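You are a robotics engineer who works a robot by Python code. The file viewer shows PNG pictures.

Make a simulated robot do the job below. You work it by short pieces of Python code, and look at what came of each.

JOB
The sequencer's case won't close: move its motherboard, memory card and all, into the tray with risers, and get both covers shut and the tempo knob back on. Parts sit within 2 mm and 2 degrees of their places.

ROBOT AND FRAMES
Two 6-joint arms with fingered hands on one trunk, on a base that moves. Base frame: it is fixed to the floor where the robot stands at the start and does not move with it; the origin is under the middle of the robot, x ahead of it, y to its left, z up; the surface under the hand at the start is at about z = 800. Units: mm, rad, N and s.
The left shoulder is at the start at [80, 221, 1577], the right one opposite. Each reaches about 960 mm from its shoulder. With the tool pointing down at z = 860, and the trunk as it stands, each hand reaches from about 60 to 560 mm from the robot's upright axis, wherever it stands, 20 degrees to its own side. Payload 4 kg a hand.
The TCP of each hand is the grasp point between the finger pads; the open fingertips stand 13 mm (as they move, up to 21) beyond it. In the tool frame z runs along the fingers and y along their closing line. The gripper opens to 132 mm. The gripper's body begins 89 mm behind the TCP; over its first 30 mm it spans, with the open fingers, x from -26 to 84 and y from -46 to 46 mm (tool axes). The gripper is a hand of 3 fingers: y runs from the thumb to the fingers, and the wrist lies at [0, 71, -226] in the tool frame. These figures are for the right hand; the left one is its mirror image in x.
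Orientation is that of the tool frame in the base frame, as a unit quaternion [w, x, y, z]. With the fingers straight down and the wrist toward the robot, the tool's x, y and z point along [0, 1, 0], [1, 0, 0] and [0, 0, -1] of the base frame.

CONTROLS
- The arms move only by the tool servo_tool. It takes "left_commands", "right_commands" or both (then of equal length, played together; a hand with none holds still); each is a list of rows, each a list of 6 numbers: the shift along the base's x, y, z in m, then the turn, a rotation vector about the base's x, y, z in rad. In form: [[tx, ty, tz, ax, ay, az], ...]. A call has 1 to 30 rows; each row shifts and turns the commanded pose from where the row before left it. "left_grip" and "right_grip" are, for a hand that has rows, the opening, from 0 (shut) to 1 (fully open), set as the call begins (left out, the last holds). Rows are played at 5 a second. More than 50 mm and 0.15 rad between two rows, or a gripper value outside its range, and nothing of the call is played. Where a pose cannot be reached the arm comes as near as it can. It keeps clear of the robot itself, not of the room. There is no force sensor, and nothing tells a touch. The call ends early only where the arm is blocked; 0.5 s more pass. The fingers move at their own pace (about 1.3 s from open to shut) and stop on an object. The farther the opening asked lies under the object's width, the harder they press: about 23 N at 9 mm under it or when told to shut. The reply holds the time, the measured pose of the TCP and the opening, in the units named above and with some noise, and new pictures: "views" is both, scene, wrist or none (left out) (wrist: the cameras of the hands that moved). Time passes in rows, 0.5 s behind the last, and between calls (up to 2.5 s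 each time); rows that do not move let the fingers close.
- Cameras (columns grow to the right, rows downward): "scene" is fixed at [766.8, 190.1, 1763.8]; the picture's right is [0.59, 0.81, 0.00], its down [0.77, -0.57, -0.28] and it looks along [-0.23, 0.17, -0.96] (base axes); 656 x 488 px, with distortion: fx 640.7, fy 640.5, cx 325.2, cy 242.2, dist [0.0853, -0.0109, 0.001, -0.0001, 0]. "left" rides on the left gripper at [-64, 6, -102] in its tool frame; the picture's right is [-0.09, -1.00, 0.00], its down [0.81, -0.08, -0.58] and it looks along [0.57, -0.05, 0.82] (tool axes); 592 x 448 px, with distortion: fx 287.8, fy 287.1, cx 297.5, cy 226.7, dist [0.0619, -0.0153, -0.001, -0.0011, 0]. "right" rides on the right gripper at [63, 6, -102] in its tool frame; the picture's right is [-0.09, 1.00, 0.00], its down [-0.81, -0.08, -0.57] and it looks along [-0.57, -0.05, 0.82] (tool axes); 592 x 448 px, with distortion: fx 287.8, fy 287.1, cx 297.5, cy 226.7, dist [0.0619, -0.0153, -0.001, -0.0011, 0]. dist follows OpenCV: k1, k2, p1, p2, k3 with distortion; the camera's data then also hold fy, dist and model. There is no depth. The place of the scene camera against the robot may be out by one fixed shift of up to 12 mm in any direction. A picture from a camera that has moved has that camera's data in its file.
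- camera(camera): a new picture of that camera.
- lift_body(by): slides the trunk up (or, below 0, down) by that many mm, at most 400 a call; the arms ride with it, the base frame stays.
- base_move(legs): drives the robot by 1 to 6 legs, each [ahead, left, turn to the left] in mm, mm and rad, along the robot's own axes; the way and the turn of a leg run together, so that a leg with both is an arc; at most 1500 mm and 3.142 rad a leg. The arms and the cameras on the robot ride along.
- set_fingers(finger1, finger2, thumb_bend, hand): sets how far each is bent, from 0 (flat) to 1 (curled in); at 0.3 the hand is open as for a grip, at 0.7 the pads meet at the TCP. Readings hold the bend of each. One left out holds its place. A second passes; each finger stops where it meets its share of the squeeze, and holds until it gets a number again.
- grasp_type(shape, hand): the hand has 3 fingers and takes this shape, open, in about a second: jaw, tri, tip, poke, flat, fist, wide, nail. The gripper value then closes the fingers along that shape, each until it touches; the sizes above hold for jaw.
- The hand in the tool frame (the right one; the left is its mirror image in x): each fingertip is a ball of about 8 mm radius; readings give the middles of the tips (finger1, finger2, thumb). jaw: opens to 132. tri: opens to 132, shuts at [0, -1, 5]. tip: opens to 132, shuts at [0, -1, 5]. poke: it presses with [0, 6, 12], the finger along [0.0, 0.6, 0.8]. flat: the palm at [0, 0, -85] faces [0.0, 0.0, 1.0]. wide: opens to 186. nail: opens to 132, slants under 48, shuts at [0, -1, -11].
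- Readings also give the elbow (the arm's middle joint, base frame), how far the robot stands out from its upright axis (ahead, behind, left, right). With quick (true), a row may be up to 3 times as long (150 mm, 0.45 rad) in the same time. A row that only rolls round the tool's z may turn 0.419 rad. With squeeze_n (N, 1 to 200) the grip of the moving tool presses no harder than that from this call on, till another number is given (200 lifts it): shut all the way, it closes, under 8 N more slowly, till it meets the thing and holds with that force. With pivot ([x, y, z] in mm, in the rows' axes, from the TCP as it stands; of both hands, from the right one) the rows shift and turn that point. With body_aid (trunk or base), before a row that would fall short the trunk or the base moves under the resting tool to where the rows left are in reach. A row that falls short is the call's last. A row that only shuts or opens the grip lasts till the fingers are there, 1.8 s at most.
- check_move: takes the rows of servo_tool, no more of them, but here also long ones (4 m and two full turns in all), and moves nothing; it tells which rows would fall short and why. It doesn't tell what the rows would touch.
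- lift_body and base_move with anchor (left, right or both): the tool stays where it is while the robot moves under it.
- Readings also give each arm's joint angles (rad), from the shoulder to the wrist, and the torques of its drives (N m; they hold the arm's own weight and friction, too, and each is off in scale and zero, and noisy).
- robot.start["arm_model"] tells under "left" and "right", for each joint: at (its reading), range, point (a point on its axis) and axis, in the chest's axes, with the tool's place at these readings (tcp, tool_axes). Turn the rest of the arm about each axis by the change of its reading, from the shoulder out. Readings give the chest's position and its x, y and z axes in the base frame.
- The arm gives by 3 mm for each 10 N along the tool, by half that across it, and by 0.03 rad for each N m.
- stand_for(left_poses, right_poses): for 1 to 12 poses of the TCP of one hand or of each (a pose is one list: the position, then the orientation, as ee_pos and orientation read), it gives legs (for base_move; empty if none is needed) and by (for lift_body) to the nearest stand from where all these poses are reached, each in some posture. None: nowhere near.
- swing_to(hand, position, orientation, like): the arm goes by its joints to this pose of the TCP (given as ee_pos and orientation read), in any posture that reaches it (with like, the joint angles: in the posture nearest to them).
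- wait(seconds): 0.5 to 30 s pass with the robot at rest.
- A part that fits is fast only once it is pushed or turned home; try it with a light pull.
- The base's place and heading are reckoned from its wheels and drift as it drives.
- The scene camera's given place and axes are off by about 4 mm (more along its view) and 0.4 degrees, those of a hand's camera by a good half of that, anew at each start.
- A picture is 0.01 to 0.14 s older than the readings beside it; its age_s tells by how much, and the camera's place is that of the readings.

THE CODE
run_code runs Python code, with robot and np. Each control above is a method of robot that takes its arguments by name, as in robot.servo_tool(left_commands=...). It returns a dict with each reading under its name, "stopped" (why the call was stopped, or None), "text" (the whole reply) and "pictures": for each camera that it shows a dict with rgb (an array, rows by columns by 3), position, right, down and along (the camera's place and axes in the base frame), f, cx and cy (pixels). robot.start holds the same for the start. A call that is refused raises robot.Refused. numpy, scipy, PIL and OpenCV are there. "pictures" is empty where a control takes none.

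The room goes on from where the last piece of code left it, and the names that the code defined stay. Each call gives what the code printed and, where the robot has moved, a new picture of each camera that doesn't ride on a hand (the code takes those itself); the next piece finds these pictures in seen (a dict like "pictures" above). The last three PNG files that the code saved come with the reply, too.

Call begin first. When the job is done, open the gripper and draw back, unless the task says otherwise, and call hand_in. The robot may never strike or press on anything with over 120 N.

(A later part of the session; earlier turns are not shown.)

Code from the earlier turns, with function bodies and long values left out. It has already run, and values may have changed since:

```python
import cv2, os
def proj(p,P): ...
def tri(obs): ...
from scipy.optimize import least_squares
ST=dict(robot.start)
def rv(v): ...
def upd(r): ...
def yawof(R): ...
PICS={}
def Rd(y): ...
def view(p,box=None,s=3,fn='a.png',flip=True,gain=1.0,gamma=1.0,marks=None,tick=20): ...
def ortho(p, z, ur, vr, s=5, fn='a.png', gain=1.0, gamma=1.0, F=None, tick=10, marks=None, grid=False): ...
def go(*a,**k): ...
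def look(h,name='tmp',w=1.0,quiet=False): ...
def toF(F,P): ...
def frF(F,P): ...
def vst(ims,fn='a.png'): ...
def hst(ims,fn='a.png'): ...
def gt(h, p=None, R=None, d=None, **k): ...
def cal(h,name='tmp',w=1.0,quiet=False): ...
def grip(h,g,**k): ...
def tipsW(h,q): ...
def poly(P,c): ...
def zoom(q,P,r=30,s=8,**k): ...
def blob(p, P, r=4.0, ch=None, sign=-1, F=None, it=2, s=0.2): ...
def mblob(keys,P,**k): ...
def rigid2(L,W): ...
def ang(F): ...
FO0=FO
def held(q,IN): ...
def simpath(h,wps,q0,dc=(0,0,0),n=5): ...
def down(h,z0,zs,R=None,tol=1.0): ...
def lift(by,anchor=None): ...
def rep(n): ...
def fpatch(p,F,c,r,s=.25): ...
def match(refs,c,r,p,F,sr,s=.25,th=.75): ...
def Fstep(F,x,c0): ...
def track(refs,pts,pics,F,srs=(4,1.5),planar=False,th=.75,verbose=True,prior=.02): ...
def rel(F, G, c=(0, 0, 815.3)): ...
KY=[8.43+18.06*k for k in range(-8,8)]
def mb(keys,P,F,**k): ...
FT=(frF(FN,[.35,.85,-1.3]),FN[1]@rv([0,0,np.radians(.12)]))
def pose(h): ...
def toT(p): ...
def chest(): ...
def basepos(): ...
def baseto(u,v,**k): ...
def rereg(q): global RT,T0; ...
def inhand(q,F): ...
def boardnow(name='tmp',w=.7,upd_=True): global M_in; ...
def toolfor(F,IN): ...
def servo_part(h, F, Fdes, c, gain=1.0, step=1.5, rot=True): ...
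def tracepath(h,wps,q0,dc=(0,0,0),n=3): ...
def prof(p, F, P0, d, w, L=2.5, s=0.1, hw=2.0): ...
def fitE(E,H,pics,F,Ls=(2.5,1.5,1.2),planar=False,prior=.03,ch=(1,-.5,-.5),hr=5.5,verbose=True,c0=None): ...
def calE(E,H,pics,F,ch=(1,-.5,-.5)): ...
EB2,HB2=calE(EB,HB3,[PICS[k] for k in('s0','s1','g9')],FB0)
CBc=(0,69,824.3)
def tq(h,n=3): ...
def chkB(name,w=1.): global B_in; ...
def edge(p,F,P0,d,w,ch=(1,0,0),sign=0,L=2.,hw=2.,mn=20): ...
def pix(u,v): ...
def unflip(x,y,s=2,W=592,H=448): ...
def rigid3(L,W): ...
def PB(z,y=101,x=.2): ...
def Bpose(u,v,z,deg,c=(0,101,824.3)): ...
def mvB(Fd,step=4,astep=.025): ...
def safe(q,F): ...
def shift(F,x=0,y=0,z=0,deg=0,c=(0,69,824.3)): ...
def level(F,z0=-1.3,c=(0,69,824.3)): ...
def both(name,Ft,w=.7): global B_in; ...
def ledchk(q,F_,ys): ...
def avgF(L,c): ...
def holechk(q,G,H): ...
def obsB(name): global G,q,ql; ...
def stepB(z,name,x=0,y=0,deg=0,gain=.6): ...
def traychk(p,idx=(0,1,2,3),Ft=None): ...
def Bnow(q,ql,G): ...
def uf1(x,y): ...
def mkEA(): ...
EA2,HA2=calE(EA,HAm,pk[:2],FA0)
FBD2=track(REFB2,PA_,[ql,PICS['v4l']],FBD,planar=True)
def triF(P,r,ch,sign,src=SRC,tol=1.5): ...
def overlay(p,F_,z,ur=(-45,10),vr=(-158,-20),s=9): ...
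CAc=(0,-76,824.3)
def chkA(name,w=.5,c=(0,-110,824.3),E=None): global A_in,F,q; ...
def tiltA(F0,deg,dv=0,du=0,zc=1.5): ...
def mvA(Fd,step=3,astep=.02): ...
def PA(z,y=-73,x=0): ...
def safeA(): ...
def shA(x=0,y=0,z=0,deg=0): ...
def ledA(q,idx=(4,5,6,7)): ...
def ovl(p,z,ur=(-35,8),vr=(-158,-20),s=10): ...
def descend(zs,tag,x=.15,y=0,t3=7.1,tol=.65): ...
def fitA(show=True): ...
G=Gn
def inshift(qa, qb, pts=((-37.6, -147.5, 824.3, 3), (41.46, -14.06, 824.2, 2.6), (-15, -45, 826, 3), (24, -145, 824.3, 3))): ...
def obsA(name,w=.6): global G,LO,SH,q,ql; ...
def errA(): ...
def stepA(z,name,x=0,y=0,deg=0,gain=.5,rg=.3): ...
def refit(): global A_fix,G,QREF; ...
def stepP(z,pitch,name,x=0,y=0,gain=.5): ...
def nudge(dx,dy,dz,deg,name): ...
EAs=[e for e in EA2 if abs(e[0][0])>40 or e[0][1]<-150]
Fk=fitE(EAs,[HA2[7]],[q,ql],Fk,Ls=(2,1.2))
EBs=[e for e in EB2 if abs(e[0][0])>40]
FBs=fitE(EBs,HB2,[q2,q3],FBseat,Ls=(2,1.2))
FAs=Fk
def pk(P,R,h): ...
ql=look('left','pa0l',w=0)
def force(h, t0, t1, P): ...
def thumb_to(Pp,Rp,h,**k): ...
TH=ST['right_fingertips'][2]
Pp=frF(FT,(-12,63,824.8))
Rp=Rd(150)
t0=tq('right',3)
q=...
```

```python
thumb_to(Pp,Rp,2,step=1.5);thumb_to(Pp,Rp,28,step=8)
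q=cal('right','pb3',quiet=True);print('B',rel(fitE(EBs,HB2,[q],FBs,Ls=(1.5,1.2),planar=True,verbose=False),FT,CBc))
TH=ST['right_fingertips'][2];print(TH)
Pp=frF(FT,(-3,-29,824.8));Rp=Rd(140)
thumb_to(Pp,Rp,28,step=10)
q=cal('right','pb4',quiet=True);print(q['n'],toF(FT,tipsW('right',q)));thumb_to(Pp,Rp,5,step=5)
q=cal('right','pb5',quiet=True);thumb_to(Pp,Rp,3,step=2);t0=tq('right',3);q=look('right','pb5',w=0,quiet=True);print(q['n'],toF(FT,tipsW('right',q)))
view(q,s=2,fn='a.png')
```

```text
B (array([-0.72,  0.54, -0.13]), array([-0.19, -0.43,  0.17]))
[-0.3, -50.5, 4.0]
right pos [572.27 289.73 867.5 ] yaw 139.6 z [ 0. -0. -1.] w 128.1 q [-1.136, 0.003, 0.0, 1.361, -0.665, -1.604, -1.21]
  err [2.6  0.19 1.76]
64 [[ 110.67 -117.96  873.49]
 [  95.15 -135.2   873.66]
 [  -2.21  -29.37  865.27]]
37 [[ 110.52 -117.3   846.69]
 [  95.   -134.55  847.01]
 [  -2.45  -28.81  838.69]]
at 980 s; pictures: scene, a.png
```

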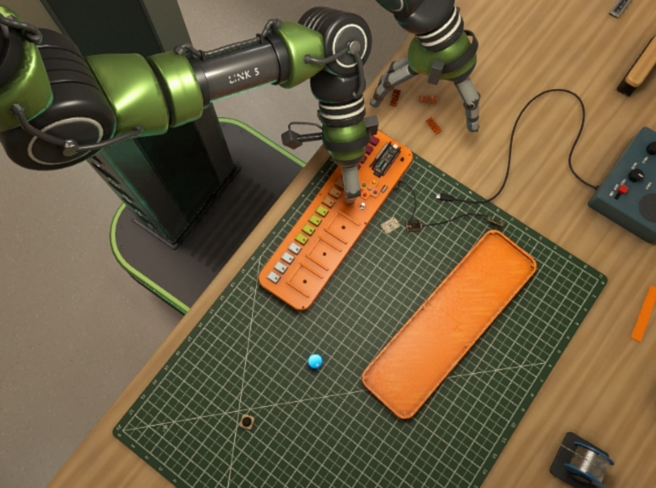

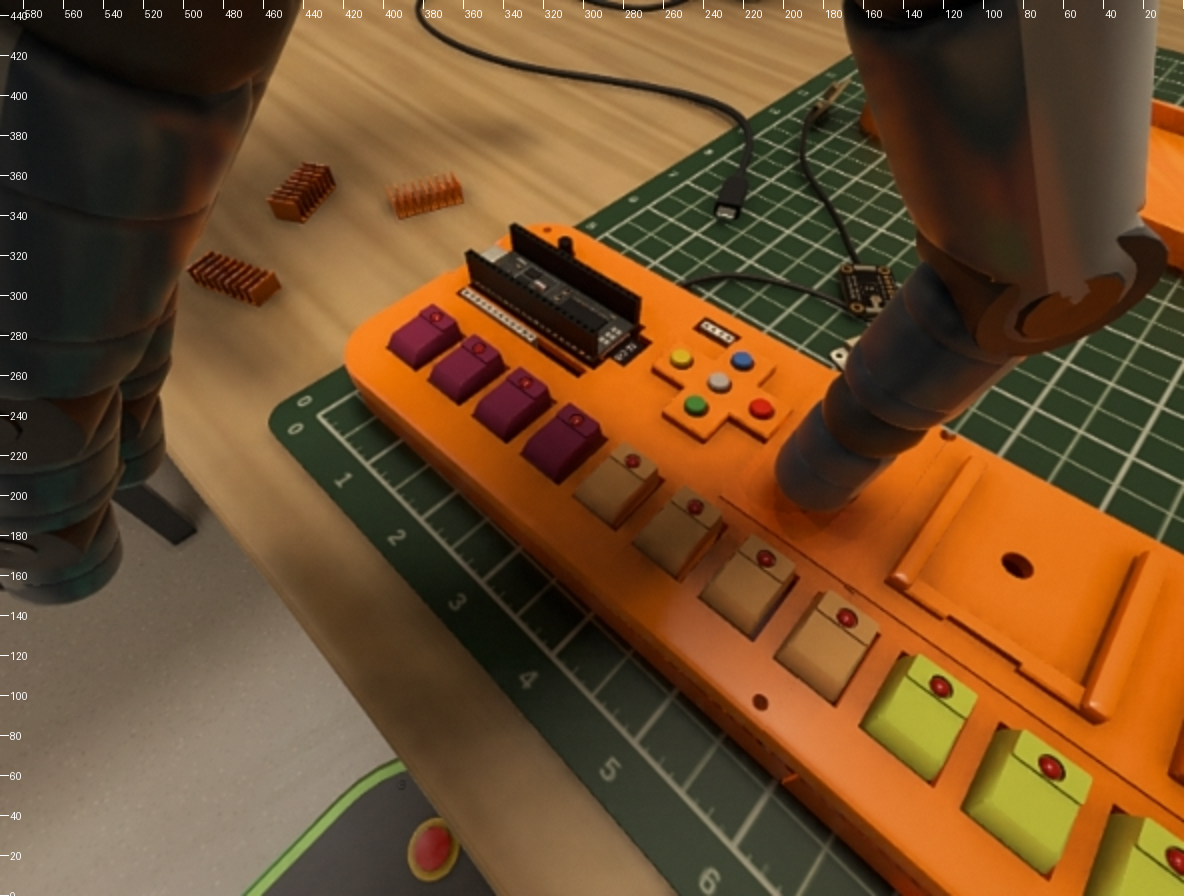

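```python
for h in(0,-2,-4,-6,-8,-9.5):
    thumb_to(Pp,Rp,h,step=1);t1=tq('right',2);f=force('right',t0,t1,Pp)
    q=look('right','pb6',w=0,quiet=True)
    print(h,'F',np.round(f,1),'tip',np.round(toF(FT,tipsW('right',q))[2],1),ST['right_bend'])
    if f[2]>20 or np.hypot(*f[:2])>8: break
thumb_to(Pp,Rp,2,step=1.5);thumb_to(Pp,Rp,40,step=8)
grip('right',1.)
q=cal('right','pb7',quiet=True);ql=look('left','pb7l',w=0,quiet=True)
print('A',rel(fitE(EAs,[HA2[7]],[q,ql],FAs,Ls=(2,1.2),planar=True),FT,CAc),ledA(q,(4,5,6,7)))
view(q,s=2,fn='a.png')
```

```text
0 F [ 0.3 -0.4  0.2] tip [ -2.4 -27.9 835.2] [0.12, 0.12, 0.45]
right pos [573.39 288.64 837.2 ] yaw 139.6 z [ 0.01 -0.   -1.  ] w 128.1 q [-1.136, 0.033, 0.0, 1.232, -0.67, -1.522, -1.143]
  err [ 2.74 -0.32  2.2 ]
-2 F [-0.6 -0.7  2.5] tip [ -2.8 -28.3 834.7] [0.12, 0.12, 0.45]
right pos [572.34 289.29 836.3 ] yaw 139.5 z [ 0.02 -0.01 -1.  ] w 128.8 q [-1.141, 0.037, 0.0, 1.223, -0.675, -1.524, -1.134]
  err [1.69 0.34 3.3 ]
-4 F [-1.1  0.2  6.4] tip [ -2.6 -28.4 834.4] [0.12, 0.12, 0.45]
right pos [572.94 289.83 836.9 ] yaw 139.6 z [ 0.03 -0.01 -1.  ] w 128.8 q [-1.148, 0.042, 0.0, 1.211, -0.686, -1.527, -1.127]
  err [2.29 0.88 5.9 ]
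-6 F [-3.2 -0.8 14.3] tip [ -2.5 -28.8 834.3] [0.12, 0.12, 0.44]
right pos [572.94 289.83 836.8 ] yaw 139.8 z [ 0.03 -0.02 -1.  ] w 128.6 q [-1.148, 0.044, 0.0, 1.21, -0.688, -1.527, -1.126]
  err [2.29 0.88 7.8 ]
-8 F [-3.8 -1.  17. ] tip [ -2.4 -28.8 834.3] [0.12, 0.12, 0.44]
right pos [573.   290.02 836.4 ] yaw 139.8 z [ 0.03 -0.02 -1.  ] w 129.0 q [-1.152, 0.045, 0.0, 1.204, -0.691, -1.529, -1.122]
  err [2.35 1.07 8.9 ]
-9.5 F [-4.9 -0.2 19.7] tip [ -1.1 -29.2 834.3] [0.12, 0.12, 0.45]
right w 131.4 [[12.0, 73.0, 5.3], [-12.1, 73.7, 4.7], [0.1, -75.7, 4.2]] [0.3, 0.3, 0.3] t 993.7
fit edges 34 holes 2 inl 31 med 0.12
A (array([-0.9 ,  0.39, -0.59]), array([ 0.23, -0.48,  0.3 ])) [[0.33, 0.56], [0.28, 0.57], [0.22, 0.52], [0.26, 0.5]]
at 995 s; pictures: scene, a.png
```

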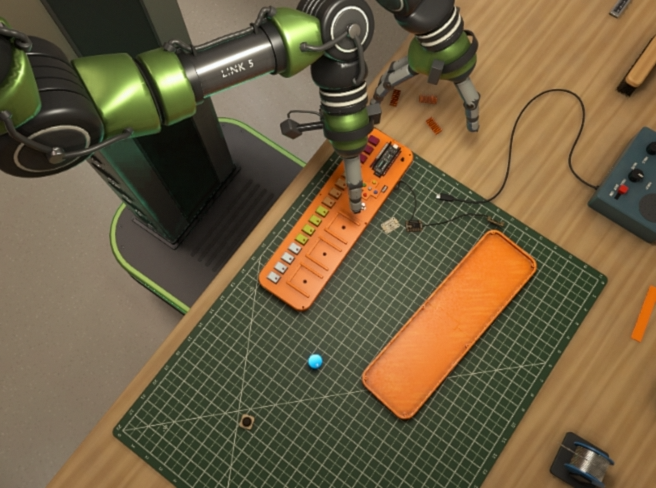

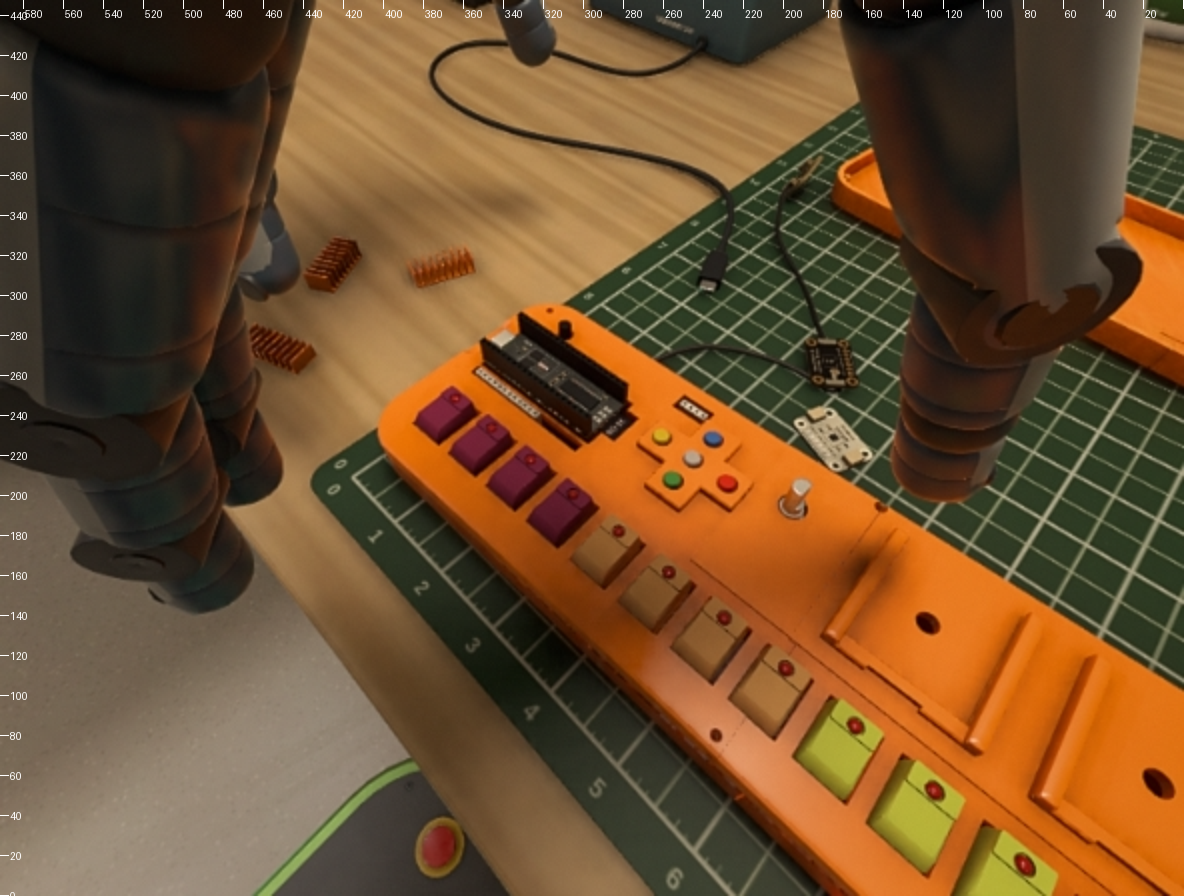

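```python
SH0=frF(FBD2,(-24.6,-32.3,836.8));print(SH0)
go('right',d=(0,0,15),step=10,quiet=True)
gt('right',(650,150,885),Rd(150),step=20,quiet=True)
gt('right',(705,10,865),Rd(160),step=20,quiet=True);q=cal('right','kn0')
gt('right',(714,32,850),Rd(130),step=10,quiet=True);q=cal('right','kn1')
gt('right',(714,32,850),Rd(99),step=10,quiet=True);q=cal('right','kn2')
q0=ST['right_joint angles']
tracepath('right',[((714,32,850),99),((714,32,817),99),((714,32,840),99),((700,200,845),60),((690,250,850),10),((690,262,860),2),((634,262,860),2),((634,262,838),2),((634,262,875),2)],q0,(0,0,0),2)
hst([zoom(PICS[k],(714,32,818),r=32,s=9) for k in('kn0','kn1','kn2')],'a.png')
```

```text
[631.22 260.84 835.46]
right pos [573.82 287.34 892.5 ] yaw 140.1 z [ 0.01 -0.   -1.  ] w 132.2 q [-1.133, -0.021, 0.0, 1.466, -0.672, -1.656, -1.264]
  err [ 3.17 -1.61  0.5 ]
right pos [653.11 151.37 886.2 ] yaw 149.6 z [-0. -0. -1.] w 132.2 q [-0.681, -0.218, 0.0, 1.641, -0.698, -1.248, -1.73]
  err [4.33 0.35 1.17]
kn0 n 270 tcp read [704.85   8.68 865.1 ] vis [704.39   8.62 864.81] yaw 159.64/159.70 w 132.2
   off [-0.61  2.4   0.22] [0.12 0.25 0.17]
right pos [716.71  32.6  850.6 ] yaw 130.1 z [ 0.  0. -1.] w 132.2 q [-0.26, -0.133, 0.0, 1.45, -0.717, -1.115, -1.719]
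  err [ 3.32 -1.8   0.38]
kn1 n 221 tcp read [716.49  32.57 850.5 ] vis [715.03  33.33 849.57] yaw 130.13/130.20 w 132.2
   off [-1.64  1.07  0.65] [ 0.07  0.26 -0.03]
right pos [715.42  32.18 849.6 ] yaw 98.8 z [ 0.  0. -1.] w 132.2 q [-0.276, -0.035, 0.0, 1.349, -0.693, -1.471, -1.29]
  err [ 3.06 -0.9  -1.05]
kn2 n 236 tcp read [715.2   32.14 849.6 ] vis [713.68  34.18 849.32] yaw 98.84/98.92 w 132.2
   off [-1.33 -1.1   1.34] [0.05 0.22 0.05]
[714.  32. 834.] 99 [-0.28 -0.01  0.    1.27 -0.7  -1.43 -1.26] 0.57 0.0
[714.  32. 817.] 99 [-0.28  0.01  0.    1.2  -0.7  -1.39 -1.22] 0.62 0.0
[714.  32. 828.] 99 [-0.28 -0.01  0.    1.25 -0.7  -1.42 -1.24] 0.59 0.0
[714.  32. 840.] 99 [-0.28 -0.02  0.    1.3  -0.7  -1.45 -1.27] 0.56 0.0
[707. 116. 842.] 80 [-0.47  0.12  0.    1.15 -0.53 -1.73 -0.85] 0.28 0.0
[700. 200. 845.] 60 [-0.6   0.29  0.    0.92 -0.27 -1.86 -0.4 ] 0.15 0.0
[695. 225. 848.] 35 [-0.59  0.35  0.    0.84  0.   -1.89  0.01] 0.12 0.0
[690. 250. 850.] 10 [-0.57  0.36  0.    0.84  0.28 -1.84  0.41] 0.17 0.0
[690. 256. 855.] 6 [-0.57  0.35  0.    0.86  0.32 -1.83  0.48] 0.17 0.0
[690. 262. 860.] 2 [-0.57  0.35  0.    0.89  0.37 -1.83  0.56] 0.18 0.0
[662. 262. 860.] 2 [-0.61  0.26  0.    1.01  0.39 -1.85  0.6 ] 0.15 0.0
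[634. 262. 860.] 2 [-0.65  0.19  0.    1.11  0.42 -1.86  0.65] 0.14 0.0
[634. 262. 849.] 2 [-0.65  0.21  0.    1.05  0.41 -1.83  0.63] 0.18 0.0
[634. 262. 838.] 2 [-0.65  0.22  0.    0.99  0.41 -1.79  0.62] 0.22 0.0
[634. 262. 856.] 2 [-0.65  0.2   0.    1.09  0.41 -1.85  0.65] 0.15 0.0
[634. 262. 875.] 2 [-0.65  0.17  0.    1.18  0.42 -1.91  0.67] 0.09 0.0
at 1006 s; pictures: scene, a.png
```

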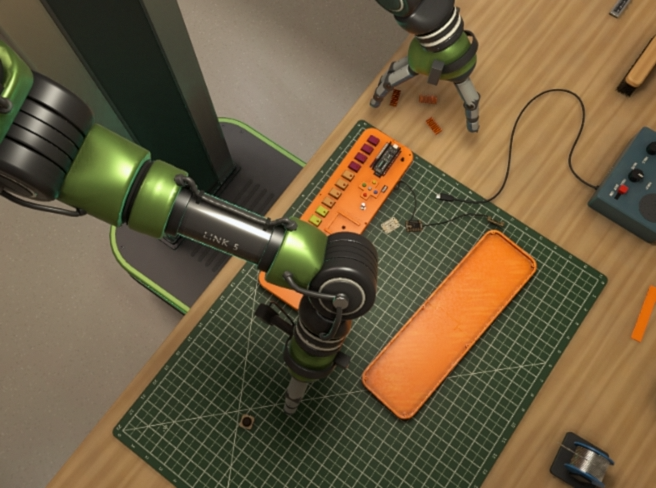

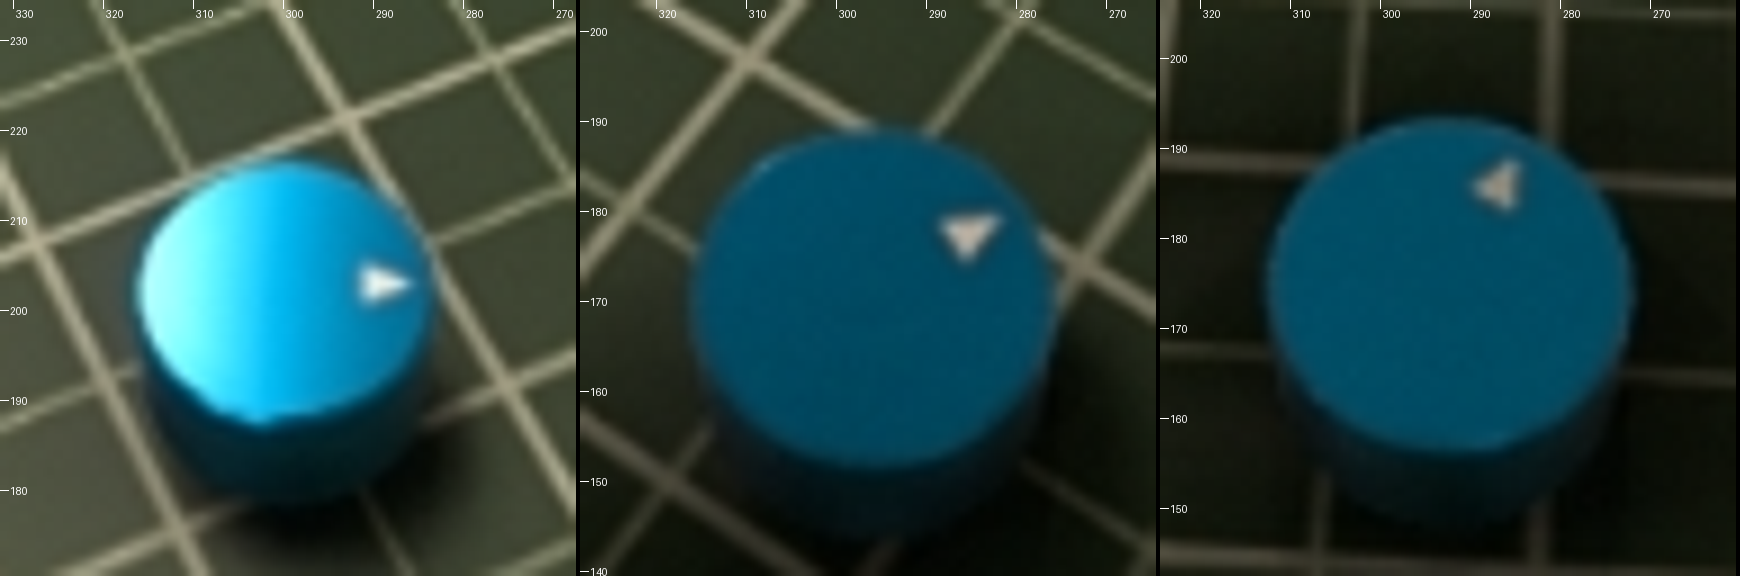

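```python
WF=(np.zeros(3),np.eye(3))
def knobfit(p,P,F=WF,r=9.85,it=3):
    P=np.array(P,float);rr=r
    for k in range(it):
        pts=[]
        for a in np.radians(np.arange(0,360,10)):
            d=np.array([np.cos(a),np.sin(a),0]);w=np.array([-d[1],d[0],0])
            e=edge(p,F,P+rr*d,d,w,ch=(-.5,0,1),sign=-1,L=(3,1.6,1.2)[k],hw=.5,mn=18)
            if e is not None: pts.append((P+(rr+e)*d)[:2])
        if len(pts)<12: return None
        pts=np.array(pts);s=least_squares(lambda x:np.linalg.norm(pts-x[:2],axis=1)-x[2],np.r_[P[:2],rr],loss='cauchy',f_scale=.15)
        P[:2]=s.x[:2];rr=s.x[2]
    # mark
    an=np.radians(np.arange(0,360,4));M=P+6.4*np.c_[np.cos(an),np.sin(an),0*an];uv=proj(p,frF(F,M)).astype(np.float32)
    c=cv2.remap(p['rgb'].astype(np.float32),uv[:,None,0],uv[:,None,1],cv2.INTER_LINEAR)[:,0];g=c[:,0]-np.median(np.stack([np.roll(c[:,0],k) for k in range(-8,9)]),0)
    m=blob(p,M[g.argmax()],r=2.7,F=F,ch=(1,0,0),sign=1,it=3)
    if m is None: return P,rr,None,None,len(pts)
    d=m-P;return P,round(float(rr),2),round(float(np.degrees(np.arctan2(d[1],d[0]))),2),round(float(np.hypot(*d[:2])),2),len(pts),m
for k in('kn0','kn1','kn2','ah6','t9','y11'):
    print(k,knobfit(PICS[k],(714,32,818.2)))
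print('--- original')
for k in sorted(PICS):
    if k[0] in 'rcdk' and not k.startswith('kn'):
        p=PICS[k]
        for nm,F_ in(('FO0',FO0),):
            P=frF(F_,(-24.6,-32.2,843.3));uv=proj(p,P)[0]
            if 10<uv[0]<580 and 10<uv[1]<438 and (P-p['position'])@p['along']>0:
                c=p['rgb'][int(uv[1]),int(uv[0])].astype(int)
                if c[2]>c[0]+25:
                    o=knobfit(p,(-24.6,-32.2,843.3),F_);print(k,round(float(np.linalg.norm(P-p['position']))),np.round(toF(F_,p['position'])),None if o is None else o[:5])
```

```text
kn0 (array([714.  ,  31.14, 818.2 ]), 9.59, -21.67, 6.26, 34, array([719.82,  28.83, 818.2 ]))
kn1 (array([713.91,  31.15, 818.2 ]), 9.94, -21.71, 6.33, 36, array([719.8 ,  28.81, 818.2 ]))
kn2 (array([713.86,  31.3 , 818.2 ]), 9.99, -22.97, 6.42, 36, array([719.77,  28.79, 818.2 ]))
ah6 (array([713.77,  31.3 , 818.2 ]), 10.01, -21.72, 6.63, 36, array([719.93,  28.85, 818.2 ]))
t9 (array([714.03,  31.59, 818.2 ]), 9.94, -26.6, 6.53, 36, array([719.87,  28.67, 818.2 ]))
y11 (array([714.18,  31.28, 818.2 ]), 9.53, -23.23, 5.96, 36, array([719.66,  28.93, 818.2 ]))
--- original
c3 300 [-303.  -65.  950.] (array([-26.6 , -32.56, 843.3 ]), 10.31, 41.31, 9.55, 32)
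c5 199 [ -47.   60. 1017.] (array([-24.69, -32.06, 843.3 ]), 9.67, 49.58, 6.09, 36)
c6 192 [ -16.  -91. 1026.] (array([-24.48, -32.16, 843.3 ]), 9.66, 53.8, 6.07, 36)
c7 188 [  -7. -115. 1012.] (array([-24.64, -32.36, 843.3 ]), 9.74, 53.09, 6.33, 36)
c8 185 [  -9.   16. 1022.] (array([-24.68, -32.08, 843.3 ]), 9.58, 51.43, 6.24, 25)
c9 341 [-175. -305.  982.] (array([-25.21, -33.39, 843.3 ]), 10.28, 52.88, 8.82, 35)
d0 400 [-261.  230. 1032.] (array([-24.78, -31.91, 843.3 ]), 9.71, 39.88, 10.79, 33)
d2 336 [-298.  113.  974.] (array([-25.54, -31.8 , 843.3 ]), 10.11, 40.27, 6.86, 30)
d3 280 [-240.  -23. 1022.] (array([-25.27, -32.16, 843.3 ]), 10.1, 46.0, 6.65, 36)
d4 208 [ -63.   44. 1033.] (array([-24.68, -32.09, 843.3 ]), 9.55, 50.49, 6.1, 36)
d5 268 [ -31.  168. 1021.] (array([-24.72, -31.66, 843.3 ]), 9.79, 47.41, 5.75, 36)
d6 292 [-53. 224. 981.] (array([-24.9 , -31.62, 843.3 ]), 9.98, 46.98, 5.76, 30)
d7 280 [-59. 237. 912.] (array([-24.57, -31.14, 843.3 ]), 10.22, 51.94, 5.61, 27)
k0 145 [-25. -93. 974.] (array([-24.59, -32.43, 843.3 ]), 9.82, 53.89, 6.34, 36)
k1 128 [-28. -95. 955.] (array([-24.75, -32.6 , 843.3 ]), 9.89, 53.51, 6.56, 36)
k2 116 [-27. -94. 942.] (array([-24.57, -32.45, 843.3 ]), 9.87, 53.65, 6.57, 36)
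k3 116 [-26. -94. 941.] (array([-24.61, -32.39, 843.3 ]), 9.82, 51.68, 6.57, 36)
k4_0 116 [-27. -94. 942.] (array([-25.33, -32.34, 843.3 ]), 9.81, 51.88, 6.55, 36)
k4_1 120 [-27. -93. 946.] (array([-26.16, -28.81, 843.3 ]), 10.17, 54.5, 7.04, 36)
k4_2 122 [-27. -93. 949.] None
r0 426 [-220. -207. 1179.] (array([-25.31, -33.21, 843.3 ]), 10.25, 49.2, 8.21, 34)
r1 285 [ -20. -227. 1052.] (array([-24.77, -32.81, 843.3 ]), 10.19, 54.45, 6.82, 35)
r2 173 [-100.  -87.  989.] (array([-25.  , -32.34, 843.3 ]), 9.98, 49.86, 6.73, 36)
r3 157 [-166.  -88.  883.] (array([-26.09, -32.85, 843.3 ]), 10.11, 44.91, 8.55, 32)
r4 131 [-147.  -27.  888.] (array([-21.26, -32.76, 843.3 ]), 10.29, 174.1, 8.07, 31)
r5 181 [-155.   84.  888.] (array([-25.1 , -31.97, 843.3 ]), 9.86, 40.89, 6.28, 32)
r6 222 [ -52. -243.  906.] (array([-25.03, -33.9 , 843.3 ]), 10.37, 61.56, 9.22, 32)
r7 293 [-224. -176. 1002.] (array([-25.36, -32.68, 843.3 ]), 10.2, 48.07, 7.75, 36)
at 1006 s; pictures: none, as the robot has not moved
```

```python
def knobmulti(keys,P,F=WF):
    P=np.array(P,float)
    for it in range(2):
        R_=[knobfit(PICS[k],P,F) for k in keys]
        X,e=tri([(PICS[k],proj(PICS[k],frF(F,o[5]))[0]) for k,o in zip(keys,R_)]);X=toF(F,X);P[2]=X[2];P[:2]=np.mean([o[0][:2] for o in R_],0)
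    C,e2=tri([(PICS[k],proj(PICS[k],frF(F,o[0]))[0]) for k,o in zip(keys,R_)]);C=toF(F,C)
    d=X-C;print('mark',X,'centre',C,'angle %.2f'%np.degrees(np.arctan2(d[1],d[0])),'r %.2f'%np.hypot(*d[:2]),[o[2] for o in R_],[o[1] for o in R_])
    return C,X
knobmulti(['c5','c6','c7','c8','d4','k0','k1','k2','r2'],(-24.6,-32.2,843.3),FO0)
KC,KM=knobmulti(['kn0','kn1','kn2','ah6','t9','t10'],(714,31.2,818.2))
# the key row's direction in the same early pictures
for k in('c6','c7','c8','d4','c5','k0'):
    pts=[]
    for y in KY:
        b=blob(PICS[k],(18.3,y,829.75),r=3,F=FO0,ch=(0,1,0),it=3) if y>-70 else None
        if b is not None and np.linalg.norm(b[:2]-(18.3,y))<1.5: pts.append(b[:2])
    if len(pts)>3:
        pts=np.array(pts);print(k,len(pts),'row angle %.2f'%-np.degrees(np.polyfit(pts[:,1],pts[:,0],1)[0]))
```

```text
mark [-20.8  -27.31 843.42] centre [-24.64 -32.2  842.89] angle 51.90 r 6.22 [49.58, 53.8, 53.09, 51.43, 50.53, 53.89, 53.52, 53.66, 49.86] [9.66, 9.66, 9.74, 9.57, 9.54, 9.81, 9.88, 9.86, 9.97]
mark [719.77  28.78 818.39] centre [714.12  31.33 817.74] angle -24.32 r 6.20 [-21.71, -21.69, -22.96, -21.71, -26.6, -27.73] [9.58, 9.93, 9.97, 10.0, 9.93, 9.97]
c6 10 row angle -0.16
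c7 12 row angle -0.15
c8 10 row angle -0.15
d4 12 row angle -0.11
c5 12 row angle -0.10
k0 11 row angle -0.14
at 1006 s; pictures: none, as the robot has not moved
```

```python
def knob1(p,P,F=WF,dz=.55):
    # P: top centre (mark height)
    o=knobfit(p,np.array(P,float)-[0,0,dz],F)
    if o is None or o[2] is None: return None
    c=toF(F,p['position']);m=o[5];m=c+(m-c)*(P[2]-c[2])/(m[2]-c[2]);d=m-o[0]
    return np.round(o[0][:2],2),round(float(np.degrees(np.arctan2(d[1],d[0]))),1),round(float(np.hypot(*d[:2])),2),o[1]
for dz in(.55,.8):
    print(dz,[knob1(PICS[k],(-24.6,-32.2,843.42),FO0,dz)[1:3] for k in['c5','c6','c7','c8','d4','k0','k1','k2','r2','d5']])
    print(dz,[knob1(PICS[k],(714,31.2,818.35),WF,dz)[1:3] for k in['kn0','kn1','kn2','ah6','t9','t10','t11','y11','z1','s1']])
```

```text
0.55 [(51.8, 6.27), (52.6, 5.94), (51.2, 6.15), (51.9, 6.38), (52.6, 6.2), (52.5, 6.13), (51.9, 6.3), (51.9, 6.29), (50.6, 6.38), (51.4, 6.2)]
0.55 [(-24.7, 6.24), (-23.6, 6.19), (-24.0, 6.18), (-23.5, 6.32), (-24.9, 6.22), (-24.9, 6.28), (-25.4, 6.25), (-25.4, 6.43), (-25.1, 6.36), (-22.7, 6.45)]
0.8 [(52.8, 6.36), (52.0, 5.88), (50.2, 6.07), (52.1, 6.45), (53.5, 6.24), (51.9, 6.04), (51.2, 6.19), (51.0, 6.16), (51.0, 6.22), (53.0, 6.42)]
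0.8 [(-26.0, 6.24), (-24.5, 6.14), (-24.4, 6.08), (-24.4, 6.18), (-24.1, 6.08), (-23.5, 6.12), (-23.3, 6.1), (-26.3, 6.66), (-26.1, 6.49), (-25.3, 6.36)]
at 1006 s; pictures: none, as the robot has not moved
```

```python
ims=[]
for k in('ah4','ah5','pb7','pb2','ah4l','pb7l'):
    ims.append(ortho(PICS[k],836.8,(-32,-17),(-40,-25),s=21,fn=None,F=FT,tick=1,marks=[(-24.6,-32.1)]))
    print(k,toF(FT,PICS[k]['position']))
vst([hst(ims[:3],None),hst(ims[3:],None)],'a.png')
```

```text
ah4 [  1.9  -10.17 967.41]
ah5 [  6.82 119.22 987.75]
pb7 [ 78.66 -19.94 978.84]
pb2 [ 71.5   83.14 937.45]
ah4l [   0.13 -272.63  975.11]
pb7l [   0.38 -272.67  975.16]
at 1006 s; pictures: a.png
```

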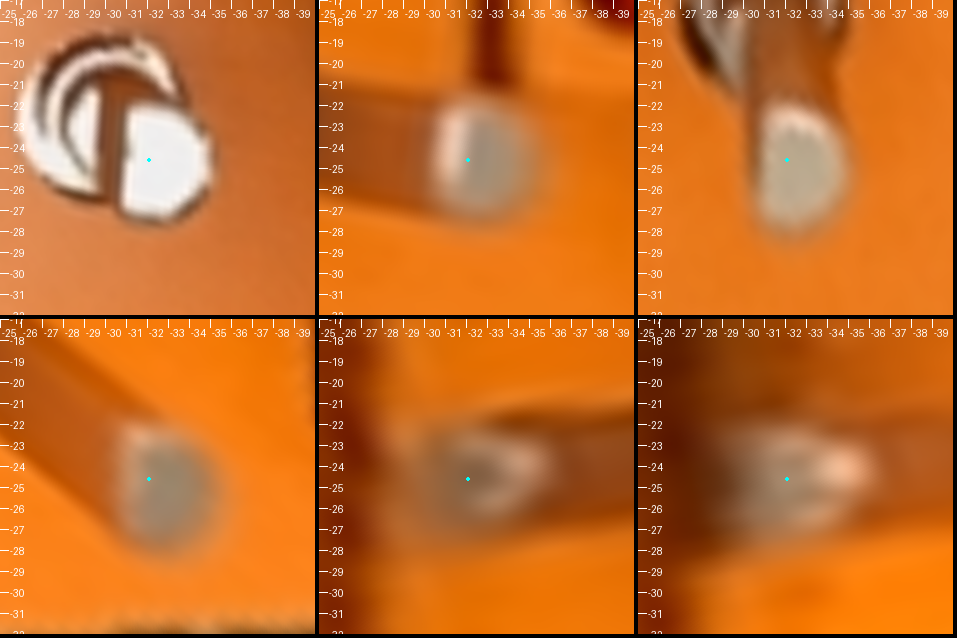

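```python
SHp=np.array((-24.75,-32.15,836.8));print(frF(FT,SHp))
K0=np.array([714.0,31.3,818.35]);yk=103.6;Rk=Rd(yk)
Pk=K0-Rk@np.array([0,2.7,0])
gt('right',(Pk[0],Pk[1],838),Rk,step=5,quiet=True,grip=.3)
q=cal('right','kn3',quiet=True)
gt('right',(Pk[0],Pk[1],826),Rk,step=3,quiet=True)
q=cal('right','kn4',quiet=True);print(q['tcpv']-Pk,q['n'])
gt('right',(Pk[0],Pk[1],818),Rk,step=2,quiet=True)
q=cal('right','kn5',quiet=True);print(q['tcpv']-Pk,q['n'],yawof(q['Rv']),ST['right_fingertips'],knob1(q,K0))
view(q,(180,100,420,300),s=4,fn='a.png')
```

```text
[631.25 260.71 835.5 ]
[ 0.58 -0.7   7.09] 158
right pos [716.32  27.79 817.1 ] yaw 103.8 z [-0.    0.01 -1.  ] w 38.1 q [-0.26, -0.014, 0.0, 1.227, -0.717, -1.332, -1.3]
  err [ 2.39 -0.64 -1.91]
[ 0.03  0.14 -0.68] 140 103.74441907395172 [[11.8, 26.9, 6.0], [-12.3, 26.7, 5.7], [0.0, -29.2, 4.4]] (array([714.  ,  31.28]), -23.9, 6.21, 10.0)
at 1013 s; pictures: scene, a.png
```

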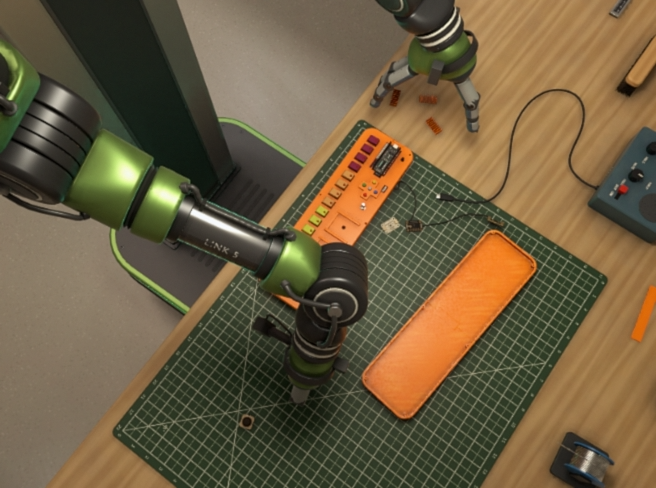

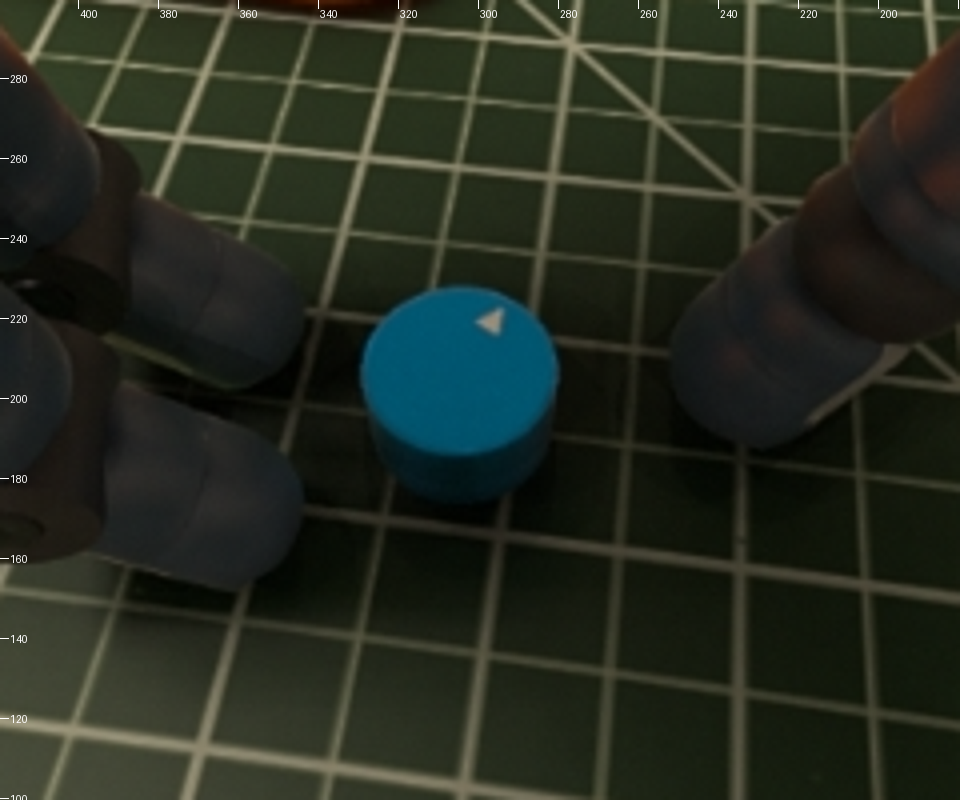

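```python
grip('right',0.,squeeze_n=12)
q=cal('right','kn6',quiet=True);o=knob1(q,K0);print(q['tcpv'],yawof(q['Rv']),o,tq('right',2))
FK=(np.r_[o[0],818.35],rv([0,0,np.radians(o[1])]))   # knob frame: origin top centre, x toward the mark
K_in=inhand(q,FK);print(K_in[0])
def chkK(name,w=.6):
    global q,G
    q=cal('right',name,w=w,quiet=True);G=held(q,K_in);o=knob1(q,(0,0,0),G);print(name,'n',q['n'],'w',ST['right_grip_width'],'in hand',o,'top',G[0],'ang %.2f'%ang(G));return o
go('right',d=(0,0,22),step=3,quiet=True)
chkK('kn7')
hst([view(PICS[k],(240,140,380,260),s=6,fn=None,gamma=.7) for k in('kn6','kn7')],'a.png')
```

```text
right w 9.7 [[12.3, 13.7, 5.6], [-12.3, 14.1, 6.4], [0.2, -15.7, 4.8]] [0.66, 0.66, 0.66] t 1013.7
[714.68  28.84 817.79] 103.7321291160061 (array([715.29,  30.84]), -18.3, 6.32, 10.05) [-2.11  9.17  0.28  6.24 -0.52  0.06  0.18]
[-1.07  1.8  -0.55]
right pos [715.42  26.29 839.2 ] yaw 103.8 z [-0.    0.01 -1.  ] w 10.3 q [-0.257, -0.044, 0.0, 1.33, -0.707, -1.384, -1.349]
  err [ 1.49 -2.13 -1.81]
kn7 n 180 w 10.3 in hand (array([0.13, 0.12]), 0.6, 6.23, 10.07) top [715.12  29.93 840.19] ang -18.31
at 1018 s; pictures: scene, a.png
```

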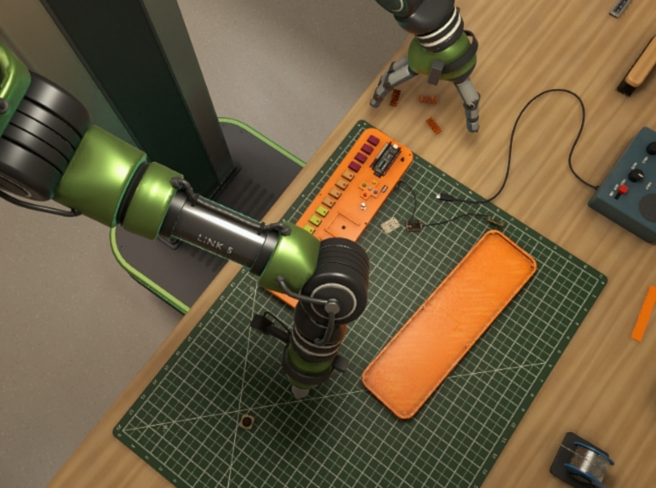

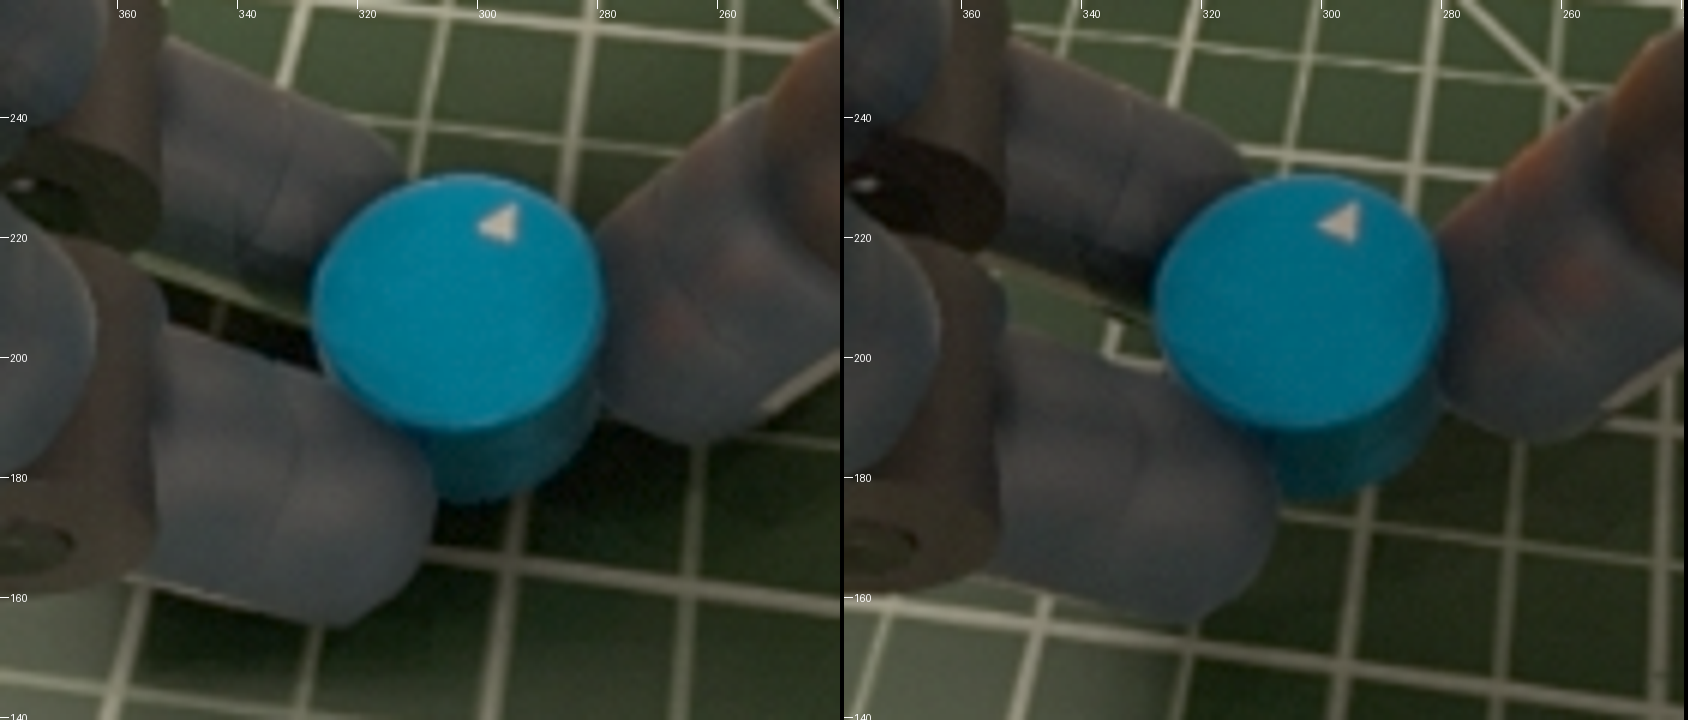

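```python
o=knob1(q,(0,0,0),G);Gk=(frF(G,np.r_[o[0],0]),G[1]@rv([0,0,np.radians(o[1])]));K_in=inhand(q,Gk)
SW=frF(FT,SHp);KANG=ang(FT)+52.0;print(SW,KANG)
def Kpose(u,v,z,deg): return (np.array([u,v,z],float),rv([0,0,np.radians(deg)]))
def mvK(Fd,step=6,astep=.05):
    p,R=toolfor(Fd,K_in);gt('right',p,R,step=step,astep=astep,quiet=True)
mvK(Kpose(700,190,845,-62),step=8)
chkK('kn8')
mvK(Kpose(690,255,858,KANG),step=8)
chkK('kn9')
mvK(Kpose(SW[0],SW[1],860,KANG),step=5)
chkK('kn10');ql=look('left','kn10l',w=0);print(ST['right_joint angles'])
hst([zoom(ql,SW+[0,0,12],r=40,s=10),view(q,(200,100,400,300),s=4,fn=None,gamma=.8)],'a.png')
```

```text
[631.25 260.71 835.5 ] -125.566
right pos [700.37 188.73 843.1 ] yaw 59.0 z [-0.  0. -1.] w 10.6 q [-0.572, 0.258, 0.0, 0.965, -0.281, -1.864, -0.421]
  err [ 2.94 -0.82 -2.73]
kn8 n 90 w 10.6 in hand (array([ 0.16, -0.43]), 0.4, 6.22, 10.12) top [701.26 191.49 843.66] ang -62.36
right pos [689.37 255.68 857.5 ] yaw -4.0 z [ 0.    0.01 -1.  ] w 9.9 q [-0.548, 0.3, 0.0, 0.949, 0.41, -1.81, 0.63]
  err [ 2.93  0.31 -2.65]
kn9 n 77 w 9.9 in hand (array([ 0.07, -0.34]), -0.1, 6.38, 10.1) top [691.14 256.33 857.29] ang -125.37
right pos [629.37 261.15 860.7 ] yaw -4.0 z [ 0.    0.01 -1.  ] w 9.9 q [-0.637, 0.145, 0.0, 1.171, 0.463, -1.834, 0.738]
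  err [ 2.82  1.39 -2.16]
kn10 n 53 w 9.8 in hand (array([-0.03, -0.11]), 0.7, 6.29, 10.14) top [630.46 260.5  860.18] ang -125.38
kn10l n 51 tcp read [626.96 424.05 884.5 ] vis [624.49 423.36 884.07] yaw -163.15/-163.11 w 130.3
[-0.637, 0.145, 0.0, 1.171, 0.463, -1.834, 0.738]
at 1033 s; pictures: scene, a.png
```

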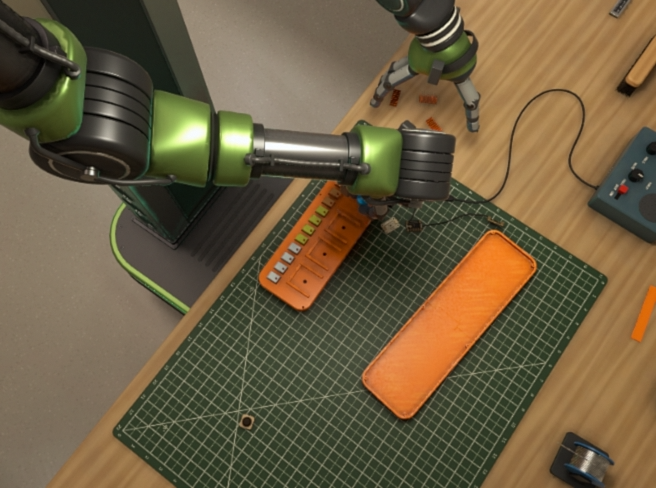

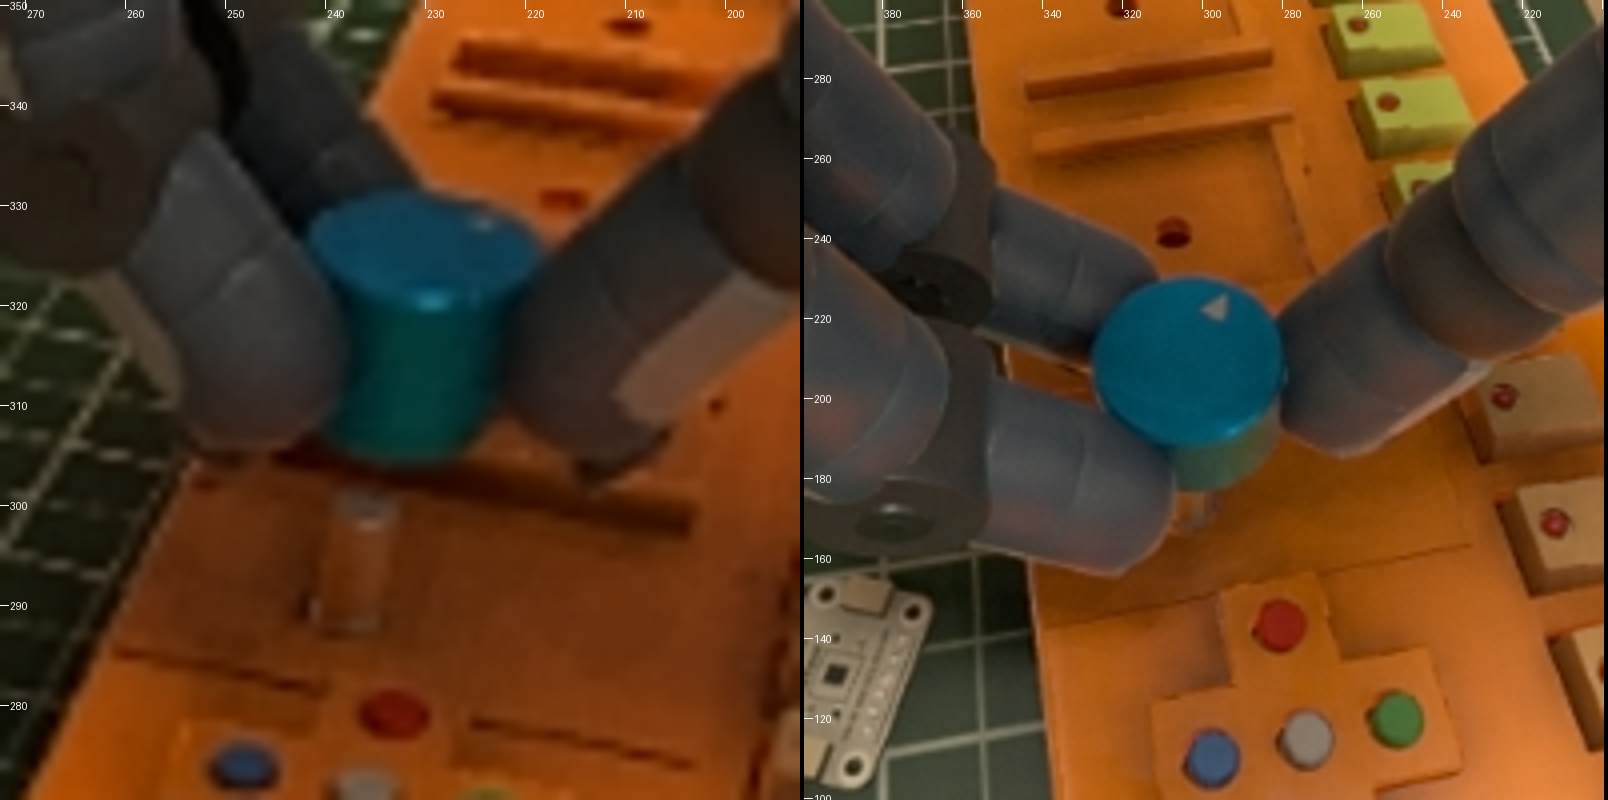

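```python
def knobov(p,G,box,s,gamma=.7):
    an=np.radians(np.arange(0,360,12));c=np.c_[np.cos(an),np.sin(an),0*an]
    M=np.r_[proj(p,frF(G,c*10+[0,0,-.6])),proj(p,frF(G,c*10+[0,0,-16.15])),proj(p,SW+c[::3]*3)]
    return view(p,box,s=s,fn=None,gamma=gamma,marks=M,tick=10)
BT={'red':((-17.08,-50.99,828.6),(1,-1,0)),'green':((-6.9,-63.67,828.7),(-1,1,0)),'blue':((-27.95,-63.7,828.7),(-1,0,1)),'white':((-17.28,-63.9,828.7),(-.5,0,1))}
def btn(p): 
    return [None if (b:=blob(p,P,r=4.6,F=FBD2,ch=ch,sign=1,it=3)) is None else np.round((b-P)[:2],2).tolist() for k,(P,ch) in BT.items() if k!='red']
for k in('ah4','pb7','kn10','kn10l','ah4l'): print(k,btn(PICS[k]))
print(knobfit(ql,(0,0,-.55),G)[:2])
hst([knobov(ql,G,(210,285,255,340),15),knobov(q,G,(270,165,340,240),11),knobov(PICS['kn5'],(np.array([714,31.28,818.35]),np.eye(3)),(270,165,340,240),6)],'a.png')
```

```text
ah4 [[0.51, 0.69], [0.64, 0.8], [0.47, 0.68]]
pb7 [[0.48, 0.59], [0.6, 0.66], [0.24, 0.51]]
kn10 [[-0.1, 0.2], [0.1, 0.22], [0.03, 0.39]]
kn10l [[0.08, -0.32], [0.27, -0.14], [0.02, 0.44]]
ah4l [[0.43, -0.5], [0.52, -0.27], [0.36, 0.29]]
(array([ 0.89,  0.88, -0.55]), 10.41)
at 1033 s; pictures: a.png
```

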